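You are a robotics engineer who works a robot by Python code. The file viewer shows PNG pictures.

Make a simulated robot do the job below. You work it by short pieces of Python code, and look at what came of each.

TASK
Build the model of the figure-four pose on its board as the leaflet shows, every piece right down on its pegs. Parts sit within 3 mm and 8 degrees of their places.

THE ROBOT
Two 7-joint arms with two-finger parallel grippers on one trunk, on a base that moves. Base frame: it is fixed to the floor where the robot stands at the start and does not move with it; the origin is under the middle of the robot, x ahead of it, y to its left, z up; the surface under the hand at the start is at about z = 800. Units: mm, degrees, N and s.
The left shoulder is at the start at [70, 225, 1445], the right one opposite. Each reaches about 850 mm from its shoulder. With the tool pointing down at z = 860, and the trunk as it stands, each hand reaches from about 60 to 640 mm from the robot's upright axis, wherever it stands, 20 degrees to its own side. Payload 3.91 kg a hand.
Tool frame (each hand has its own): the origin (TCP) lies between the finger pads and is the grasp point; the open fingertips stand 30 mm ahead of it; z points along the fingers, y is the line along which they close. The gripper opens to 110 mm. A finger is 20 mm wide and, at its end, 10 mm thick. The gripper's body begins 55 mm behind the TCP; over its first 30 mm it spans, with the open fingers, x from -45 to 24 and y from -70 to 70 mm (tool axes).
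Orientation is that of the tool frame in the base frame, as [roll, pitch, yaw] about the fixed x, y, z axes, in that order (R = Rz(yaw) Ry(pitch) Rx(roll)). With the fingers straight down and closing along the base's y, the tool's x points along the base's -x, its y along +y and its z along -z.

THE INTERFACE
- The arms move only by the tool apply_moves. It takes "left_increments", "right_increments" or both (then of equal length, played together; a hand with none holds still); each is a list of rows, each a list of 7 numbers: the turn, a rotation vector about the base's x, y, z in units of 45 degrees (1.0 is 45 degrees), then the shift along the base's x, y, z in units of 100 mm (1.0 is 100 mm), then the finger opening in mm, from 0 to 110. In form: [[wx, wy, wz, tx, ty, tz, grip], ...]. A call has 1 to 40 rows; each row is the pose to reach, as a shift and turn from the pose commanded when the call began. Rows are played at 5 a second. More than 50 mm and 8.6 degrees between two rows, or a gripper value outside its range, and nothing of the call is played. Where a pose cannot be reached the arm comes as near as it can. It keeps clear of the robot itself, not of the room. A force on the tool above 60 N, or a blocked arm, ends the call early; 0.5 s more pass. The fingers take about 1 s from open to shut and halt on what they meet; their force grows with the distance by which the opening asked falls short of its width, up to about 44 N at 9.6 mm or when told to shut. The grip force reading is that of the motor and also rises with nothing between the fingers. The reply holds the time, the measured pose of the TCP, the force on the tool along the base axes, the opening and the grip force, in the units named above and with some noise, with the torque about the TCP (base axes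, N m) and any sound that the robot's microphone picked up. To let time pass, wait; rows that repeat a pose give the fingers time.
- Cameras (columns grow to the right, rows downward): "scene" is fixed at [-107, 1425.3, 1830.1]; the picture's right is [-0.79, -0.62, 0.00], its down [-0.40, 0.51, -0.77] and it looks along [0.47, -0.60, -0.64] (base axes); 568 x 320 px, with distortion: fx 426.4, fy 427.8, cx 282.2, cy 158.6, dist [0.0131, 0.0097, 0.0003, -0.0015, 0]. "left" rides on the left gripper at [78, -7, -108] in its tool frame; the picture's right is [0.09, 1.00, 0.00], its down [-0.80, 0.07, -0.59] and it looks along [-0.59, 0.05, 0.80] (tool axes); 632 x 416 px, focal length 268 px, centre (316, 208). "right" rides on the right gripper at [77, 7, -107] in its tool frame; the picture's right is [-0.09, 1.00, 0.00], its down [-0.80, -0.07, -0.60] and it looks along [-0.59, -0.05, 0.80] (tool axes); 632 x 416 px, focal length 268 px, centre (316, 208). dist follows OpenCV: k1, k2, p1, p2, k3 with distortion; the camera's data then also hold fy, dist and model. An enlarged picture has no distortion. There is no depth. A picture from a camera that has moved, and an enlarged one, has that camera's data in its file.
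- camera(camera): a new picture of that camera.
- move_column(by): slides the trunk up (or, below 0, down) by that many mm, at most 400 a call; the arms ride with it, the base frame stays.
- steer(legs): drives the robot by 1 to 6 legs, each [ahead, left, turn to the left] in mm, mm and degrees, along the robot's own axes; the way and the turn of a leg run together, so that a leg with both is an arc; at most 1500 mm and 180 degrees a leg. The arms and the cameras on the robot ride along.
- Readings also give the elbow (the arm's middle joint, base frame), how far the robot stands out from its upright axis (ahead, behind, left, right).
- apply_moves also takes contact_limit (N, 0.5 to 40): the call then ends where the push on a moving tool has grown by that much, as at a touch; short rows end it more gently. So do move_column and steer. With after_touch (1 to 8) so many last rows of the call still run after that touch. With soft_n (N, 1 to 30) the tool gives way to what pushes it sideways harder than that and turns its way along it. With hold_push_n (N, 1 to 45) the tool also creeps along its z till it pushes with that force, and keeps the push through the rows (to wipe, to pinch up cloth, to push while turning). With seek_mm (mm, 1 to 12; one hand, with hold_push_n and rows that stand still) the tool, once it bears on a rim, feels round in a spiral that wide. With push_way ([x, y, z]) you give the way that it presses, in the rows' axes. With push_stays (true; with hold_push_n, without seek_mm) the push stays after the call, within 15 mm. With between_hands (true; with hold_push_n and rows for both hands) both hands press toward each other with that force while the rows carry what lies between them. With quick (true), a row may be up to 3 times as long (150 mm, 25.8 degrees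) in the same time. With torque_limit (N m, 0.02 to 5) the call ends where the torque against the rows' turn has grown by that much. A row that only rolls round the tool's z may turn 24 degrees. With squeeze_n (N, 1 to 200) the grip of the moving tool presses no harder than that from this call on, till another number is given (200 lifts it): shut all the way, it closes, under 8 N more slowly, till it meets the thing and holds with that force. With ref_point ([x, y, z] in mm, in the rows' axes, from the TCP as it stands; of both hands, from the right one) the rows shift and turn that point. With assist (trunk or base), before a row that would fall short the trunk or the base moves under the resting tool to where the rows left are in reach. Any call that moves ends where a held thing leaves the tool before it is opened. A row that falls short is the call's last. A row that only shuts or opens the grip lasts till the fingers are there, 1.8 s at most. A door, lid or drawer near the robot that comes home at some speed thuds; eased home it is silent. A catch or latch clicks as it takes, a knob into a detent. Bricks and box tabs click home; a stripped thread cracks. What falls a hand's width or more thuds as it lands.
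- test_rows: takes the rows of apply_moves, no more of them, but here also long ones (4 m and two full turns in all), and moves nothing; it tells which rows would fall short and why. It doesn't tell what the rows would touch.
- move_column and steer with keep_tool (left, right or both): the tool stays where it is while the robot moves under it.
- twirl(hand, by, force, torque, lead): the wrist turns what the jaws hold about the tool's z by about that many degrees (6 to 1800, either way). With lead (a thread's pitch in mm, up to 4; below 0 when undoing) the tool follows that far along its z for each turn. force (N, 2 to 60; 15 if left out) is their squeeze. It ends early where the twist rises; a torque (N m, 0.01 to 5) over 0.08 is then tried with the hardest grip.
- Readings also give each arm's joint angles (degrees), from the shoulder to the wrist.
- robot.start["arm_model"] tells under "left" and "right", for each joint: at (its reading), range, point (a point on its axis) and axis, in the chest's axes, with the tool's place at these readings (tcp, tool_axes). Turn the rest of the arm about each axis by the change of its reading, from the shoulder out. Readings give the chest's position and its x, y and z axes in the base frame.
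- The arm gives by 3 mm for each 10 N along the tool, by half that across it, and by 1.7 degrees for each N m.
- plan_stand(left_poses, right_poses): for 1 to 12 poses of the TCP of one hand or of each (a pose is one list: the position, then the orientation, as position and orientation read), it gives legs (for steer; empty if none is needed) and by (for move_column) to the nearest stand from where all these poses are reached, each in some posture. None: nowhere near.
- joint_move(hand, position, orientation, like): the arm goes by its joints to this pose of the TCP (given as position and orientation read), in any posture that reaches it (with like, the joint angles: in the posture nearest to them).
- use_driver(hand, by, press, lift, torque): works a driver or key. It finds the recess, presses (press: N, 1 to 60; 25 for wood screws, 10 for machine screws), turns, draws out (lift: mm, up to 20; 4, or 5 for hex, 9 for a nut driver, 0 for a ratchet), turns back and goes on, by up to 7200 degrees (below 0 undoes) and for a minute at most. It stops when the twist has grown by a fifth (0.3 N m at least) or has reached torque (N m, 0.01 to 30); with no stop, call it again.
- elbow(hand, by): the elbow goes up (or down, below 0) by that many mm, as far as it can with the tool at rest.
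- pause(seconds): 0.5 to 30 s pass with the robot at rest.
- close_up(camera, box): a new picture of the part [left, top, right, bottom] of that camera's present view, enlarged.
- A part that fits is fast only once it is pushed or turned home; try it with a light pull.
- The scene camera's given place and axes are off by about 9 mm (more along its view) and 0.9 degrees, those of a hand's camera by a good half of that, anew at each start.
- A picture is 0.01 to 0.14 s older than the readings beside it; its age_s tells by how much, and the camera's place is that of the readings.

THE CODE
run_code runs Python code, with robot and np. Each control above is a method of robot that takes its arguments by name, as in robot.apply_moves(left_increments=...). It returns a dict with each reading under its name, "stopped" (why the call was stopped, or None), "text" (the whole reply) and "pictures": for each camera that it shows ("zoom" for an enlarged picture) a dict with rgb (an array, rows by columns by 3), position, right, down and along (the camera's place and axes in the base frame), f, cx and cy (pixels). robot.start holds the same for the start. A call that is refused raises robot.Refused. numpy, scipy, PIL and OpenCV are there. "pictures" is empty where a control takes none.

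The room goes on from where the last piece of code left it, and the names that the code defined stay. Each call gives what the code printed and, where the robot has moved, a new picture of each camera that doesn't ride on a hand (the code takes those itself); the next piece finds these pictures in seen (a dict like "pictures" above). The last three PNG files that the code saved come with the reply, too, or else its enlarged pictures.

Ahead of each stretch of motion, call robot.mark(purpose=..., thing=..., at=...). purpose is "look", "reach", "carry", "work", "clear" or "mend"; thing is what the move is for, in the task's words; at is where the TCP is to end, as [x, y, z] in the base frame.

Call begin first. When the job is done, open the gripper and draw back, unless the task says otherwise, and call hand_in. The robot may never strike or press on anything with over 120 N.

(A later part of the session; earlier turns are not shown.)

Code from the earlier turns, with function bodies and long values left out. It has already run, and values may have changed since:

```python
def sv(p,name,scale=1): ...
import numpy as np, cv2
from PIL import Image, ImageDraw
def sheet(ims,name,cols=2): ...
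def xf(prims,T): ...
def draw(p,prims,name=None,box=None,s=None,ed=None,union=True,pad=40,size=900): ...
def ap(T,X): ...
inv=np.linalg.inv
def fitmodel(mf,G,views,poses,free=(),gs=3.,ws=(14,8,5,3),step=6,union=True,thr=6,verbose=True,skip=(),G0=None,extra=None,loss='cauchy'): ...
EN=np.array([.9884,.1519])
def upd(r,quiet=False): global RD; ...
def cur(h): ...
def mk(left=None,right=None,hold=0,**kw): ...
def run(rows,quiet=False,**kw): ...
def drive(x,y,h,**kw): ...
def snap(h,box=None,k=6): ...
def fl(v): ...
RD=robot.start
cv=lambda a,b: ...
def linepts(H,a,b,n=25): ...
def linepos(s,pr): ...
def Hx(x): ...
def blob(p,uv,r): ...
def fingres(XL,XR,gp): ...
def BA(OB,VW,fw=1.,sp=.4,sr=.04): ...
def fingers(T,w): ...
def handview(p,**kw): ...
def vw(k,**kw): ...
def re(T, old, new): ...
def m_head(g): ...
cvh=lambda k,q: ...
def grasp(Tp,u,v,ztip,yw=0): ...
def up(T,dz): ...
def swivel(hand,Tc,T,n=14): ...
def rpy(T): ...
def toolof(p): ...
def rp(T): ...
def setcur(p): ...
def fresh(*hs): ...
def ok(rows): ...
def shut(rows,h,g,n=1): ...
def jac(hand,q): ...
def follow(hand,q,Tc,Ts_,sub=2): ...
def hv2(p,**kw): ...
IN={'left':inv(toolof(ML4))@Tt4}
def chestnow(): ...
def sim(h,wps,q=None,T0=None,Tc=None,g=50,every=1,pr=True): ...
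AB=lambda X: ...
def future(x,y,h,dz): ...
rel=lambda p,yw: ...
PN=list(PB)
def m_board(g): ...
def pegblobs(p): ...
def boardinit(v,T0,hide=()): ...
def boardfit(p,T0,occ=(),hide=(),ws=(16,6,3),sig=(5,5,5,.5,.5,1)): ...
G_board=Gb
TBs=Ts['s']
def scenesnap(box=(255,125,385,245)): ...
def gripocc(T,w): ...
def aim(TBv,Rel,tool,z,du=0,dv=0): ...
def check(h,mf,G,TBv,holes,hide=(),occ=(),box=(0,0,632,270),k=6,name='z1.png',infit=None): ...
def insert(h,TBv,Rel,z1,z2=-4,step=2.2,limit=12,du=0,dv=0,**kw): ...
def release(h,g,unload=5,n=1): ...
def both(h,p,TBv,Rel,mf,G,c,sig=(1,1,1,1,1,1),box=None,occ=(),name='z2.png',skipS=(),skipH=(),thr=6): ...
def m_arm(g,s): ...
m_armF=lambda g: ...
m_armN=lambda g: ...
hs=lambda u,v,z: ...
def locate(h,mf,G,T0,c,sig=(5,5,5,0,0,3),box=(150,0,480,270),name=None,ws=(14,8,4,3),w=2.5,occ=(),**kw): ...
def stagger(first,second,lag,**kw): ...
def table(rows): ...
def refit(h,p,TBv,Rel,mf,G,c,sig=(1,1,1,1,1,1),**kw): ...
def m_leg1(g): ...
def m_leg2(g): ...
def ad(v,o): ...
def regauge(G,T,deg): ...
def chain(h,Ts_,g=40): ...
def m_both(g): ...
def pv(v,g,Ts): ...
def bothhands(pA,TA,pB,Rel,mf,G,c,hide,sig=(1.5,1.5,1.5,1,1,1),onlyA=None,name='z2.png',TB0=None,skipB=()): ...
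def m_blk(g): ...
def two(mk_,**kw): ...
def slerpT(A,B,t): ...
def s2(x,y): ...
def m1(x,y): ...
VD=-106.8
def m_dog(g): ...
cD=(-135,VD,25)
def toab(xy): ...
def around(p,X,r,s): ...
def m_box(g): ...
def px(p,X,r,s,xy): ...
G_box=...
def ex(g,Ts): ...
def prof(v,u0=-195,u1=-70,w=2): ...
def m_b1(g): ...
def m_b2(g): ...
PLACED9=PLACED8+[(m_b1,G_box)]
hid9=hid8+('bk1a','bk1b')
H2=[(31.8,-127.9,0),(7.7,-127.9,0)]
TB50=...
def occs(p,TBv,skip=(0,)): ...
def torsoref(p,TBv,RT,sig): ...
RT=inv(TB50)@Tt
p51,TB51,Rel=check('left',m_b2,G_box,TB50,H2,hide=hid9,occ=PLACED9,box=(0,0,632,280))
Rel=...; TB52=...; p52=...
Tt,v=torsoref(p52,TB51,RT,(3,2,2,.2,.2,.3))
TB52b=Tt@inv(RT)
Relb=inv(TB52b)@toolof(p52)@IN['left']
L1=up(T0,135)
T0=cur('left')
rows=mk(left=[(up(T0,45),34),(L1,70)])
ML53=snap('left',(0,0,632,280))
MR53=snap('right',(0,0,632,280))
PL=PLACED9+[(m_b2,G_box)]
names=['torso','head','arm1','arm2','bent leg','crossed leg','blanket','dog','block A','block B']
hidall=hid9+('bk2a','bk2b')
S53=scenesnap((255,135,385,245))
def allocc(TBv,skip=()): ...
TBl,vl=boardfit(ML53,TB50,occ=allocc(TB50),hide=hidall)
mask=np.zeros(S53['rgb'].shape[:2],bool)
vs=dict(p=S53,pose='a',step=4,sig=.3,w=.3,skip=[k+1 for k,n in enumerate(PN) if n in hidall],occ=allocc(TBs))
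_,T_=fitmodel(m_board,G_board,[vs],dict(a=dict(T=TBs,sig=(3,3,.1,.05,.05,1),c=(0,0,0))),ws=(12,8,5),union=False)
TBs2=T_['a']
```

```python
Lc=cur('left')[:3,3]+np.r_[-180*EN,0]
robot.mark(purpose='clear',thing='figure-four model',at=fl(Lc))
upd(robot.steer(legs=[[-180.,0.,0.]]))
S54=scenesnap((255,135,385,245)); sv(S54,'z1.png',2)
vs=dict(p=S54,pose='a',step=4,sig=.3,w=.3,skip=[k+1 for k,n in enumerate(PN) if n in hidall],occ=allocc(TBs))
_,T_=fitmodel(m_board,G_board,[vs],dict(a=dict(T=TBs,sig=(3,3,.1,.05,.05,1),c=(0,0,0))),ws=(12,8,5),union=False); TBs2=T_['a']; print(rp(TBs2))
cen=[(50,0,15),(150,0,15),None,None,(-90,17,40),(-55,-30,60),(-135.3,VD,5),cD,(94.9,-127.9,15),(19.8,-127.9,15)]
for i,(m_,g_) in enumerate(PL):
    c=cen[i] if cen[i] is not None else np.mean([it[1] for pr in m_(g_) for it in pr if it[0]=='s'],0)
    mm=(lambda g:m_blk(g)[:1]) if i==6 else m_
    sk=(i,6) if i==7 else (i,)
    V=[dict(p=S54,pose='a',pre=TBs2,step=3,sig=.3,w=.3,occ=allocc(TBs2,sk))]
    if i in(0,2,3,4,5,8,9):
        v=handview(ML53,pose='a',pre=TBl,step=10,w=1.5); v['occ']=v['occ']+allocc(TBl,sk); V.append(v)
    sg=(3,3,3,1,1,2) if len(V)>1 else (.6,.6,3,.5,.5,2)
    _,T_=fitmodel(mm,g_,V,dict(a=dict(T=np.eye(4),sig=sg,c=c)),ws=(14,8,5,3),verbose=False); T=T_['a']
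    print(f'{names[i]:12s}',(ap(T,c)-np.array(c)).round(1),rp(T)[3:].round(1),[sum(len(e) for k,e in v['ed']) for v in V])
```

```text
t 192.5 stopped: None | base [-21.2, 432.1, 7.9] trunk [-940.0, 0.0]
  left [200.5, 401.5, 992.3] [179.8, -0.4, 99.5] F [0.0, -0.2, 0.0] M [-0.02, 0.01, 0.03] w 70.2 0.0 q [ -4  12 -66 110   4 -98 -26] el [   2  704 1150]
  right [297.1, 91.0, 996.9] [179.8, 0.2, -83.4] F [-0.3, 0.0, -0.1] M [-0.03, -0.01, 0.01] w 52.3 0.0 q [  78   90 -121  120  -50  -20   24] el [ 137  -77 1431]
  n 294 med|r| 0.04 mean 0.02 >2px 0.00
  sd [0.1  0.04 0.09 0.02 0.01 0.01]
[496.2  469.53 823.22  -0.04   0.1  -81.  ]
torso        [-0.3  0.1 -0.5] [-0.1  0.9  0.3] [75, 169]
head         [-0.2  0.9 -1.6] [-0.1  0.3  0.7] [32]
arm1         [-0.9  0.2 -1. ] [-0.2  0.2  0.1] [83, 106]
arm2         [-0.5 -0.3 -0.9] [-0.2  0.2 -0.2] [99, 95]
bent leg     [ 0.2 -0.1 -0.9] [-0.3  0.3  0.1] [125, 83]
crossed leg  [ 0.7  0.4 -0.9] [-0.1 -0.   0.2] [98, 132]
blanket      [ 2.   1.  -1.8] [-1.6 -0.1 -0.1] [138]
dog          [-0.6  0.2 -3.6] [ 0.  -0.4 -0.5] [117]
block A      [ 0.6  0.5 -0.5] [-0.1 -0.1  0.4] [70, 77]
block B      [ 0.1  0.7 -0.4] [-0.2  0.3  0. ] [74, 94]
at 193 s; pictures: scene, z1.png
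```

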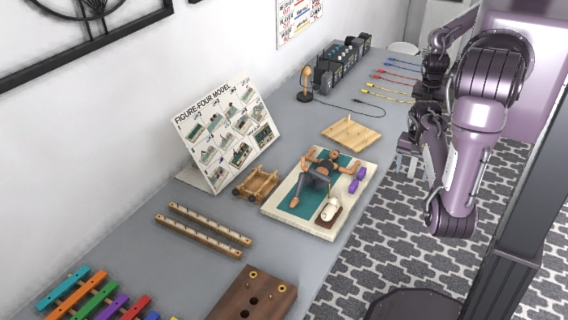

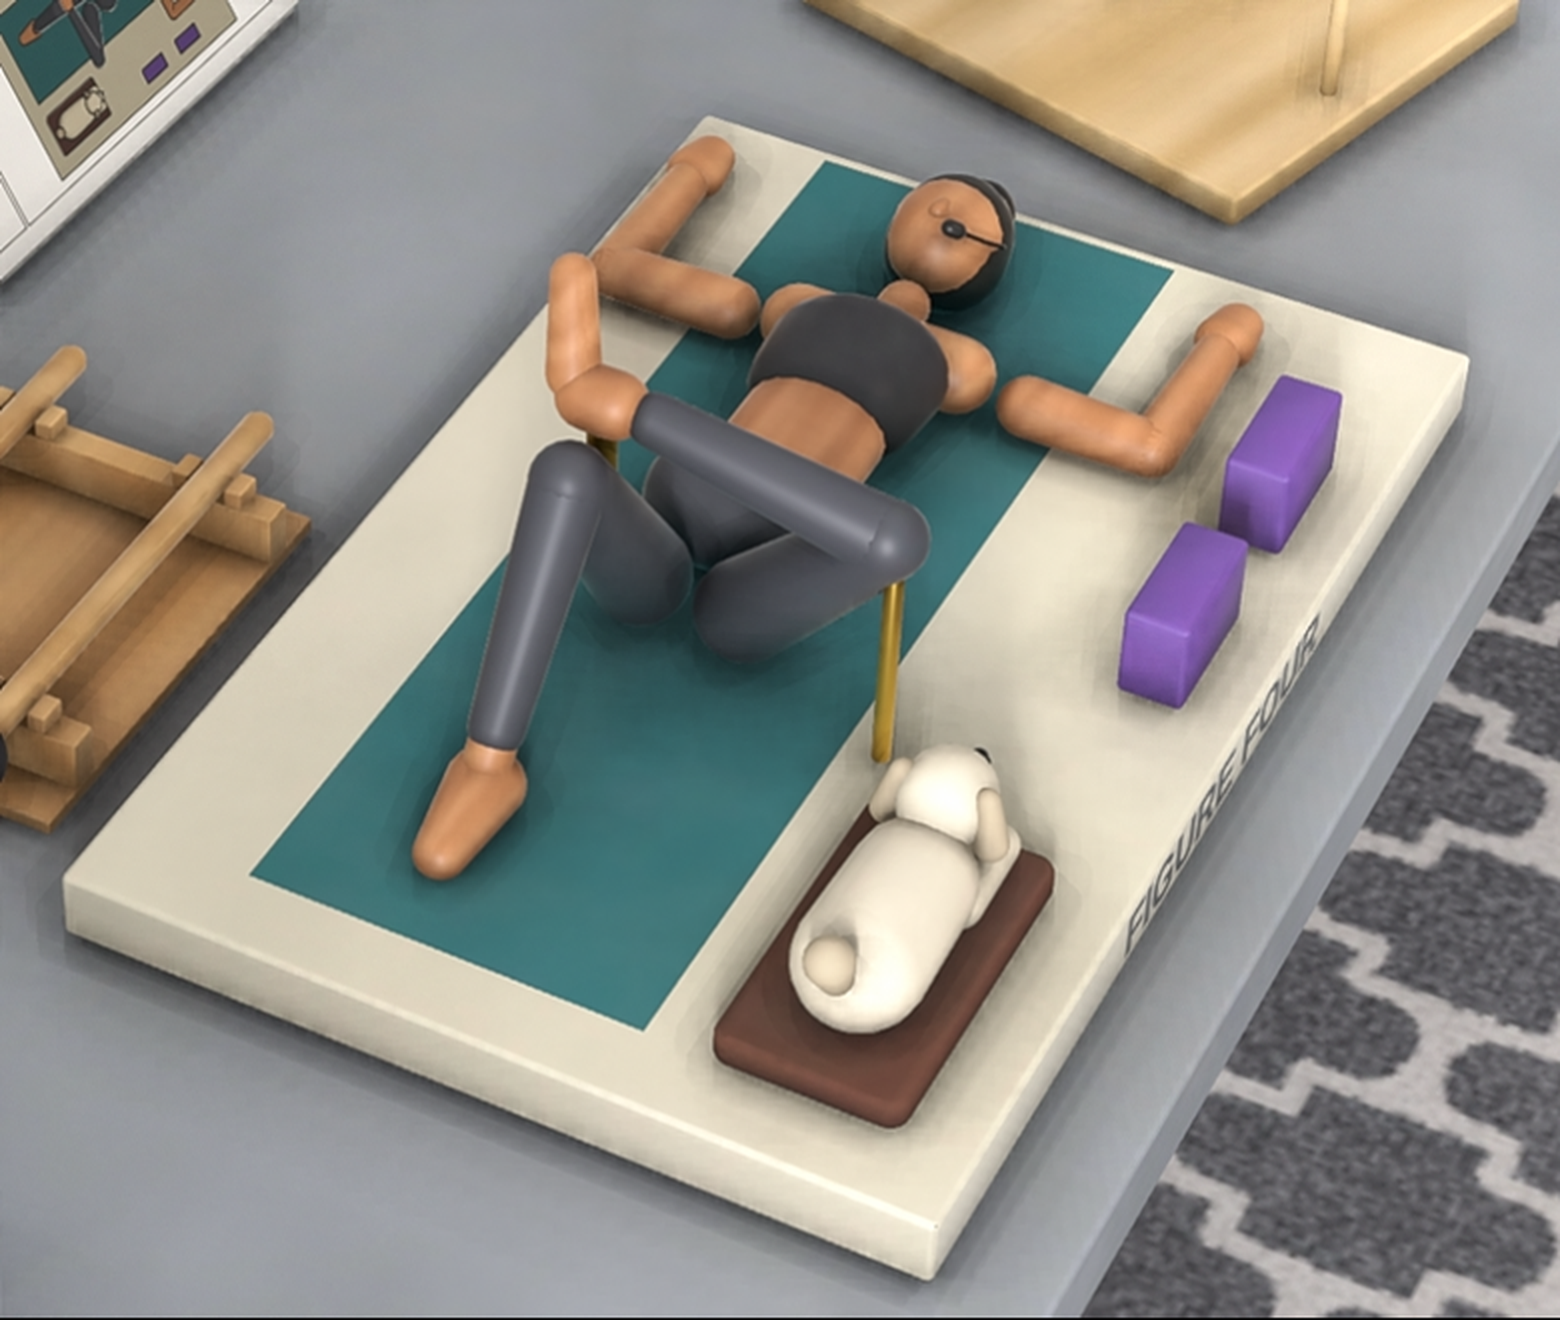

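```python
s0=np.asarray(robot.start['pictures']['scene']['rgb']); s1=np.asarray(robot.camera(camera='scene')['pictures']['scene']['rgb'])
d=np.abs(cv2.GaussianBlur(s0,(3,3),0).astype(int)-cv2.GaussianBlur(s1,(3,3),0)).max(2); d=np.clip(d*4,0,255).astype(np.uint8)
big=lambda a:Image.fromarray(a).convert('RGB').resize((994,560),Image.LANCZOS)
LZ=scenesnap((195,105,285,195))
sheet([big(s0),big(s1),big(d),Image.fromarray(LZ['rgb'])],'z1.png',2)
print(RD['text'])
```

```text
clock: 192.5
left_position: [200.5, 401.5, 992.3]
left_orientation: [179.8, -0.4, 99.5]
left_force: [0.0, -0.2, 0.0]
left_torque: [-0.02, 0.01, 0.03]
left_gripper_width: 70.2
left_gripper_force: 0.0
left_joint angles: [-3.9, 11.5, -65.7, 110.2, 4.0, -98.1, -26.5]
left_elbow: [1.6, 703.8, 1149.5]
right_position: [297.1, 91.0, 996.9]
right_orientation: [179.8, 0.2, -83.4]
right_force: [-0.3, 0.0, -0.1]
right_torque: [-0.03, -0.01, 0.01]
right_gripper_width: 52.3
right_gripper_force: 0.0
right_joint angles: [77.5, 90.5, -121.1, 119.7, -50.2, -19.8, 23.5]
right_elbow: [136.8, -76.9, 1431.2]
trunk travel left (down, up): [-940.0, 0.0]
robot x, y, heading: [-21.2, 432.1, 7.9]
stands out: [327.0, 265.0, 332.0, 594.0]
chest position: [-11.9, 428.8, 1451.4]
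chest axes: [[0.9899, 0.1418, -0.0049], [-0.1418, 0.9899, 0.002], [0.0051, -0.0013, 1.0]]
at 193 s; pictures: z1.png
```

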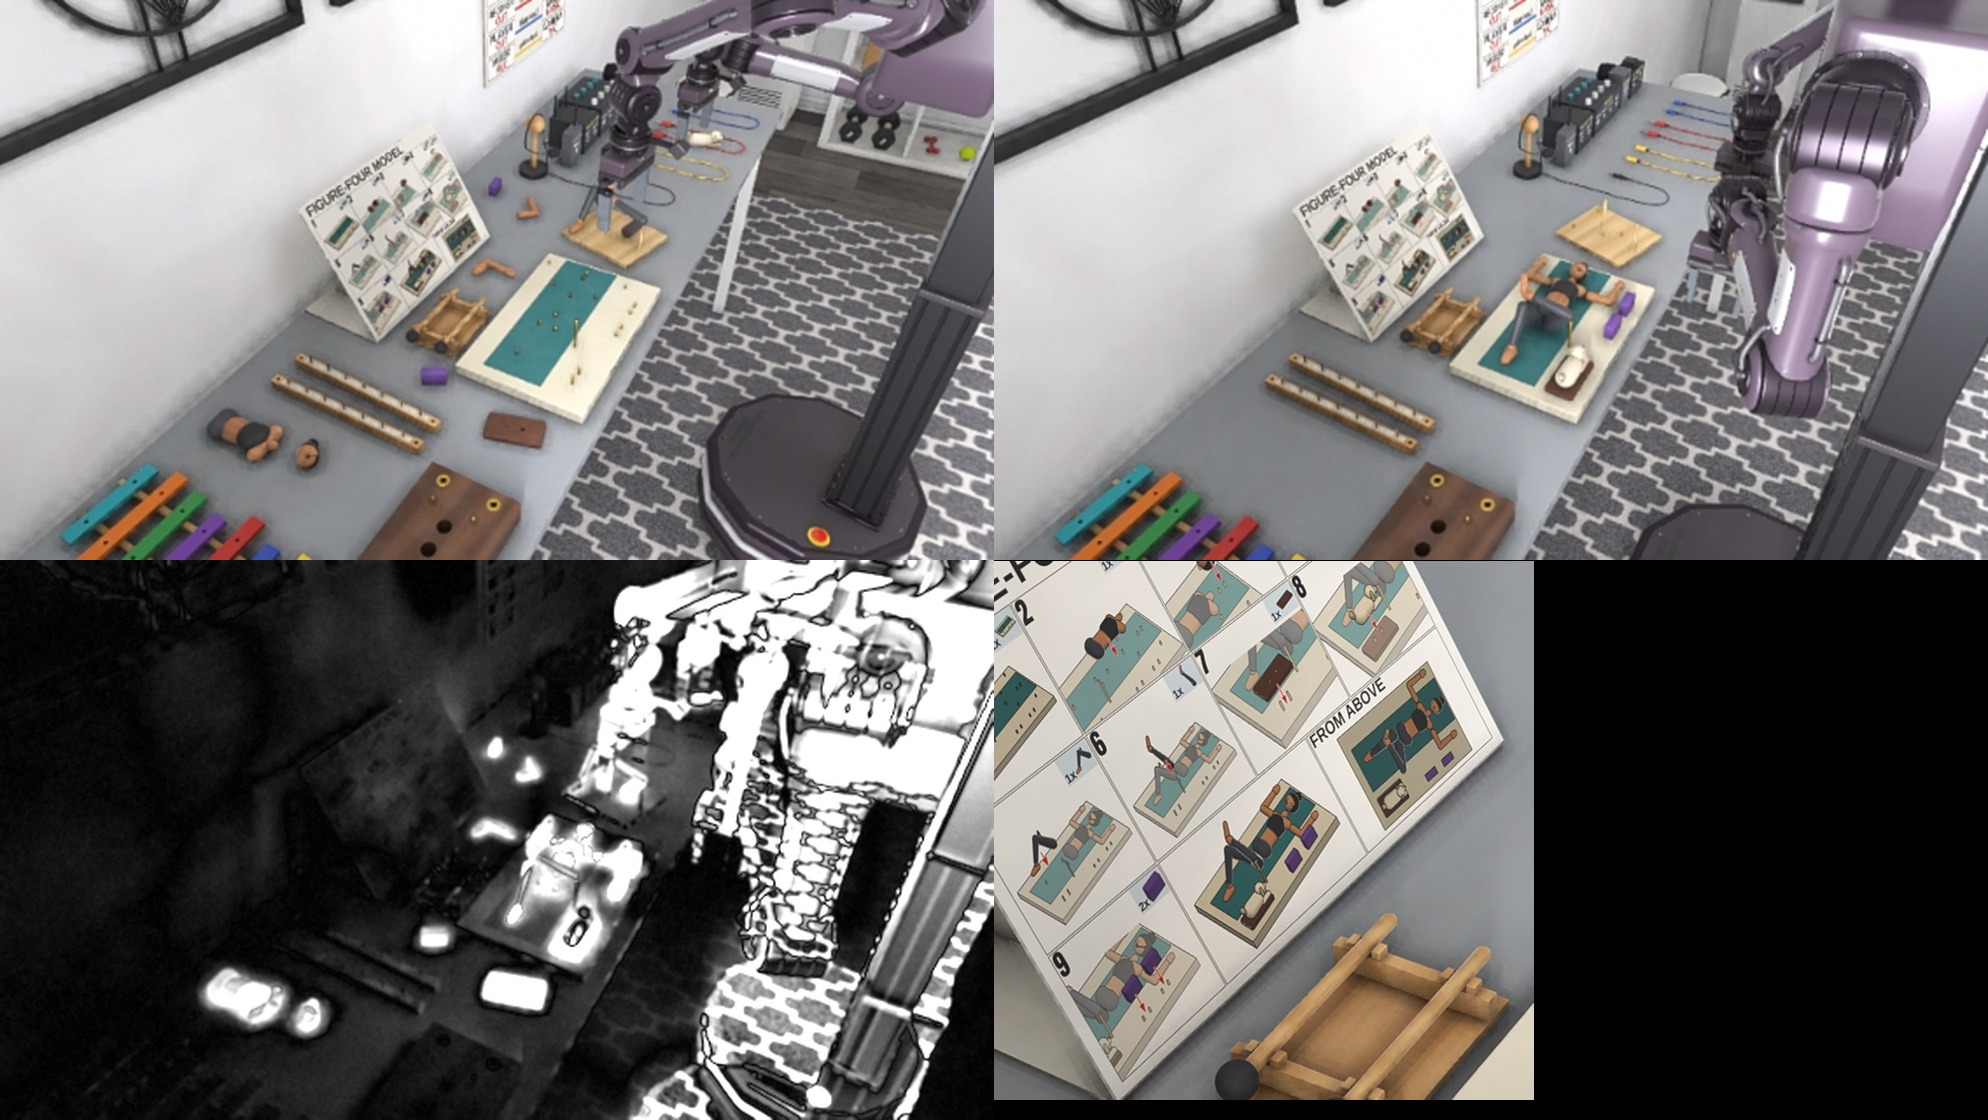

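Request:
hand_in()

```text
Handed in.
```

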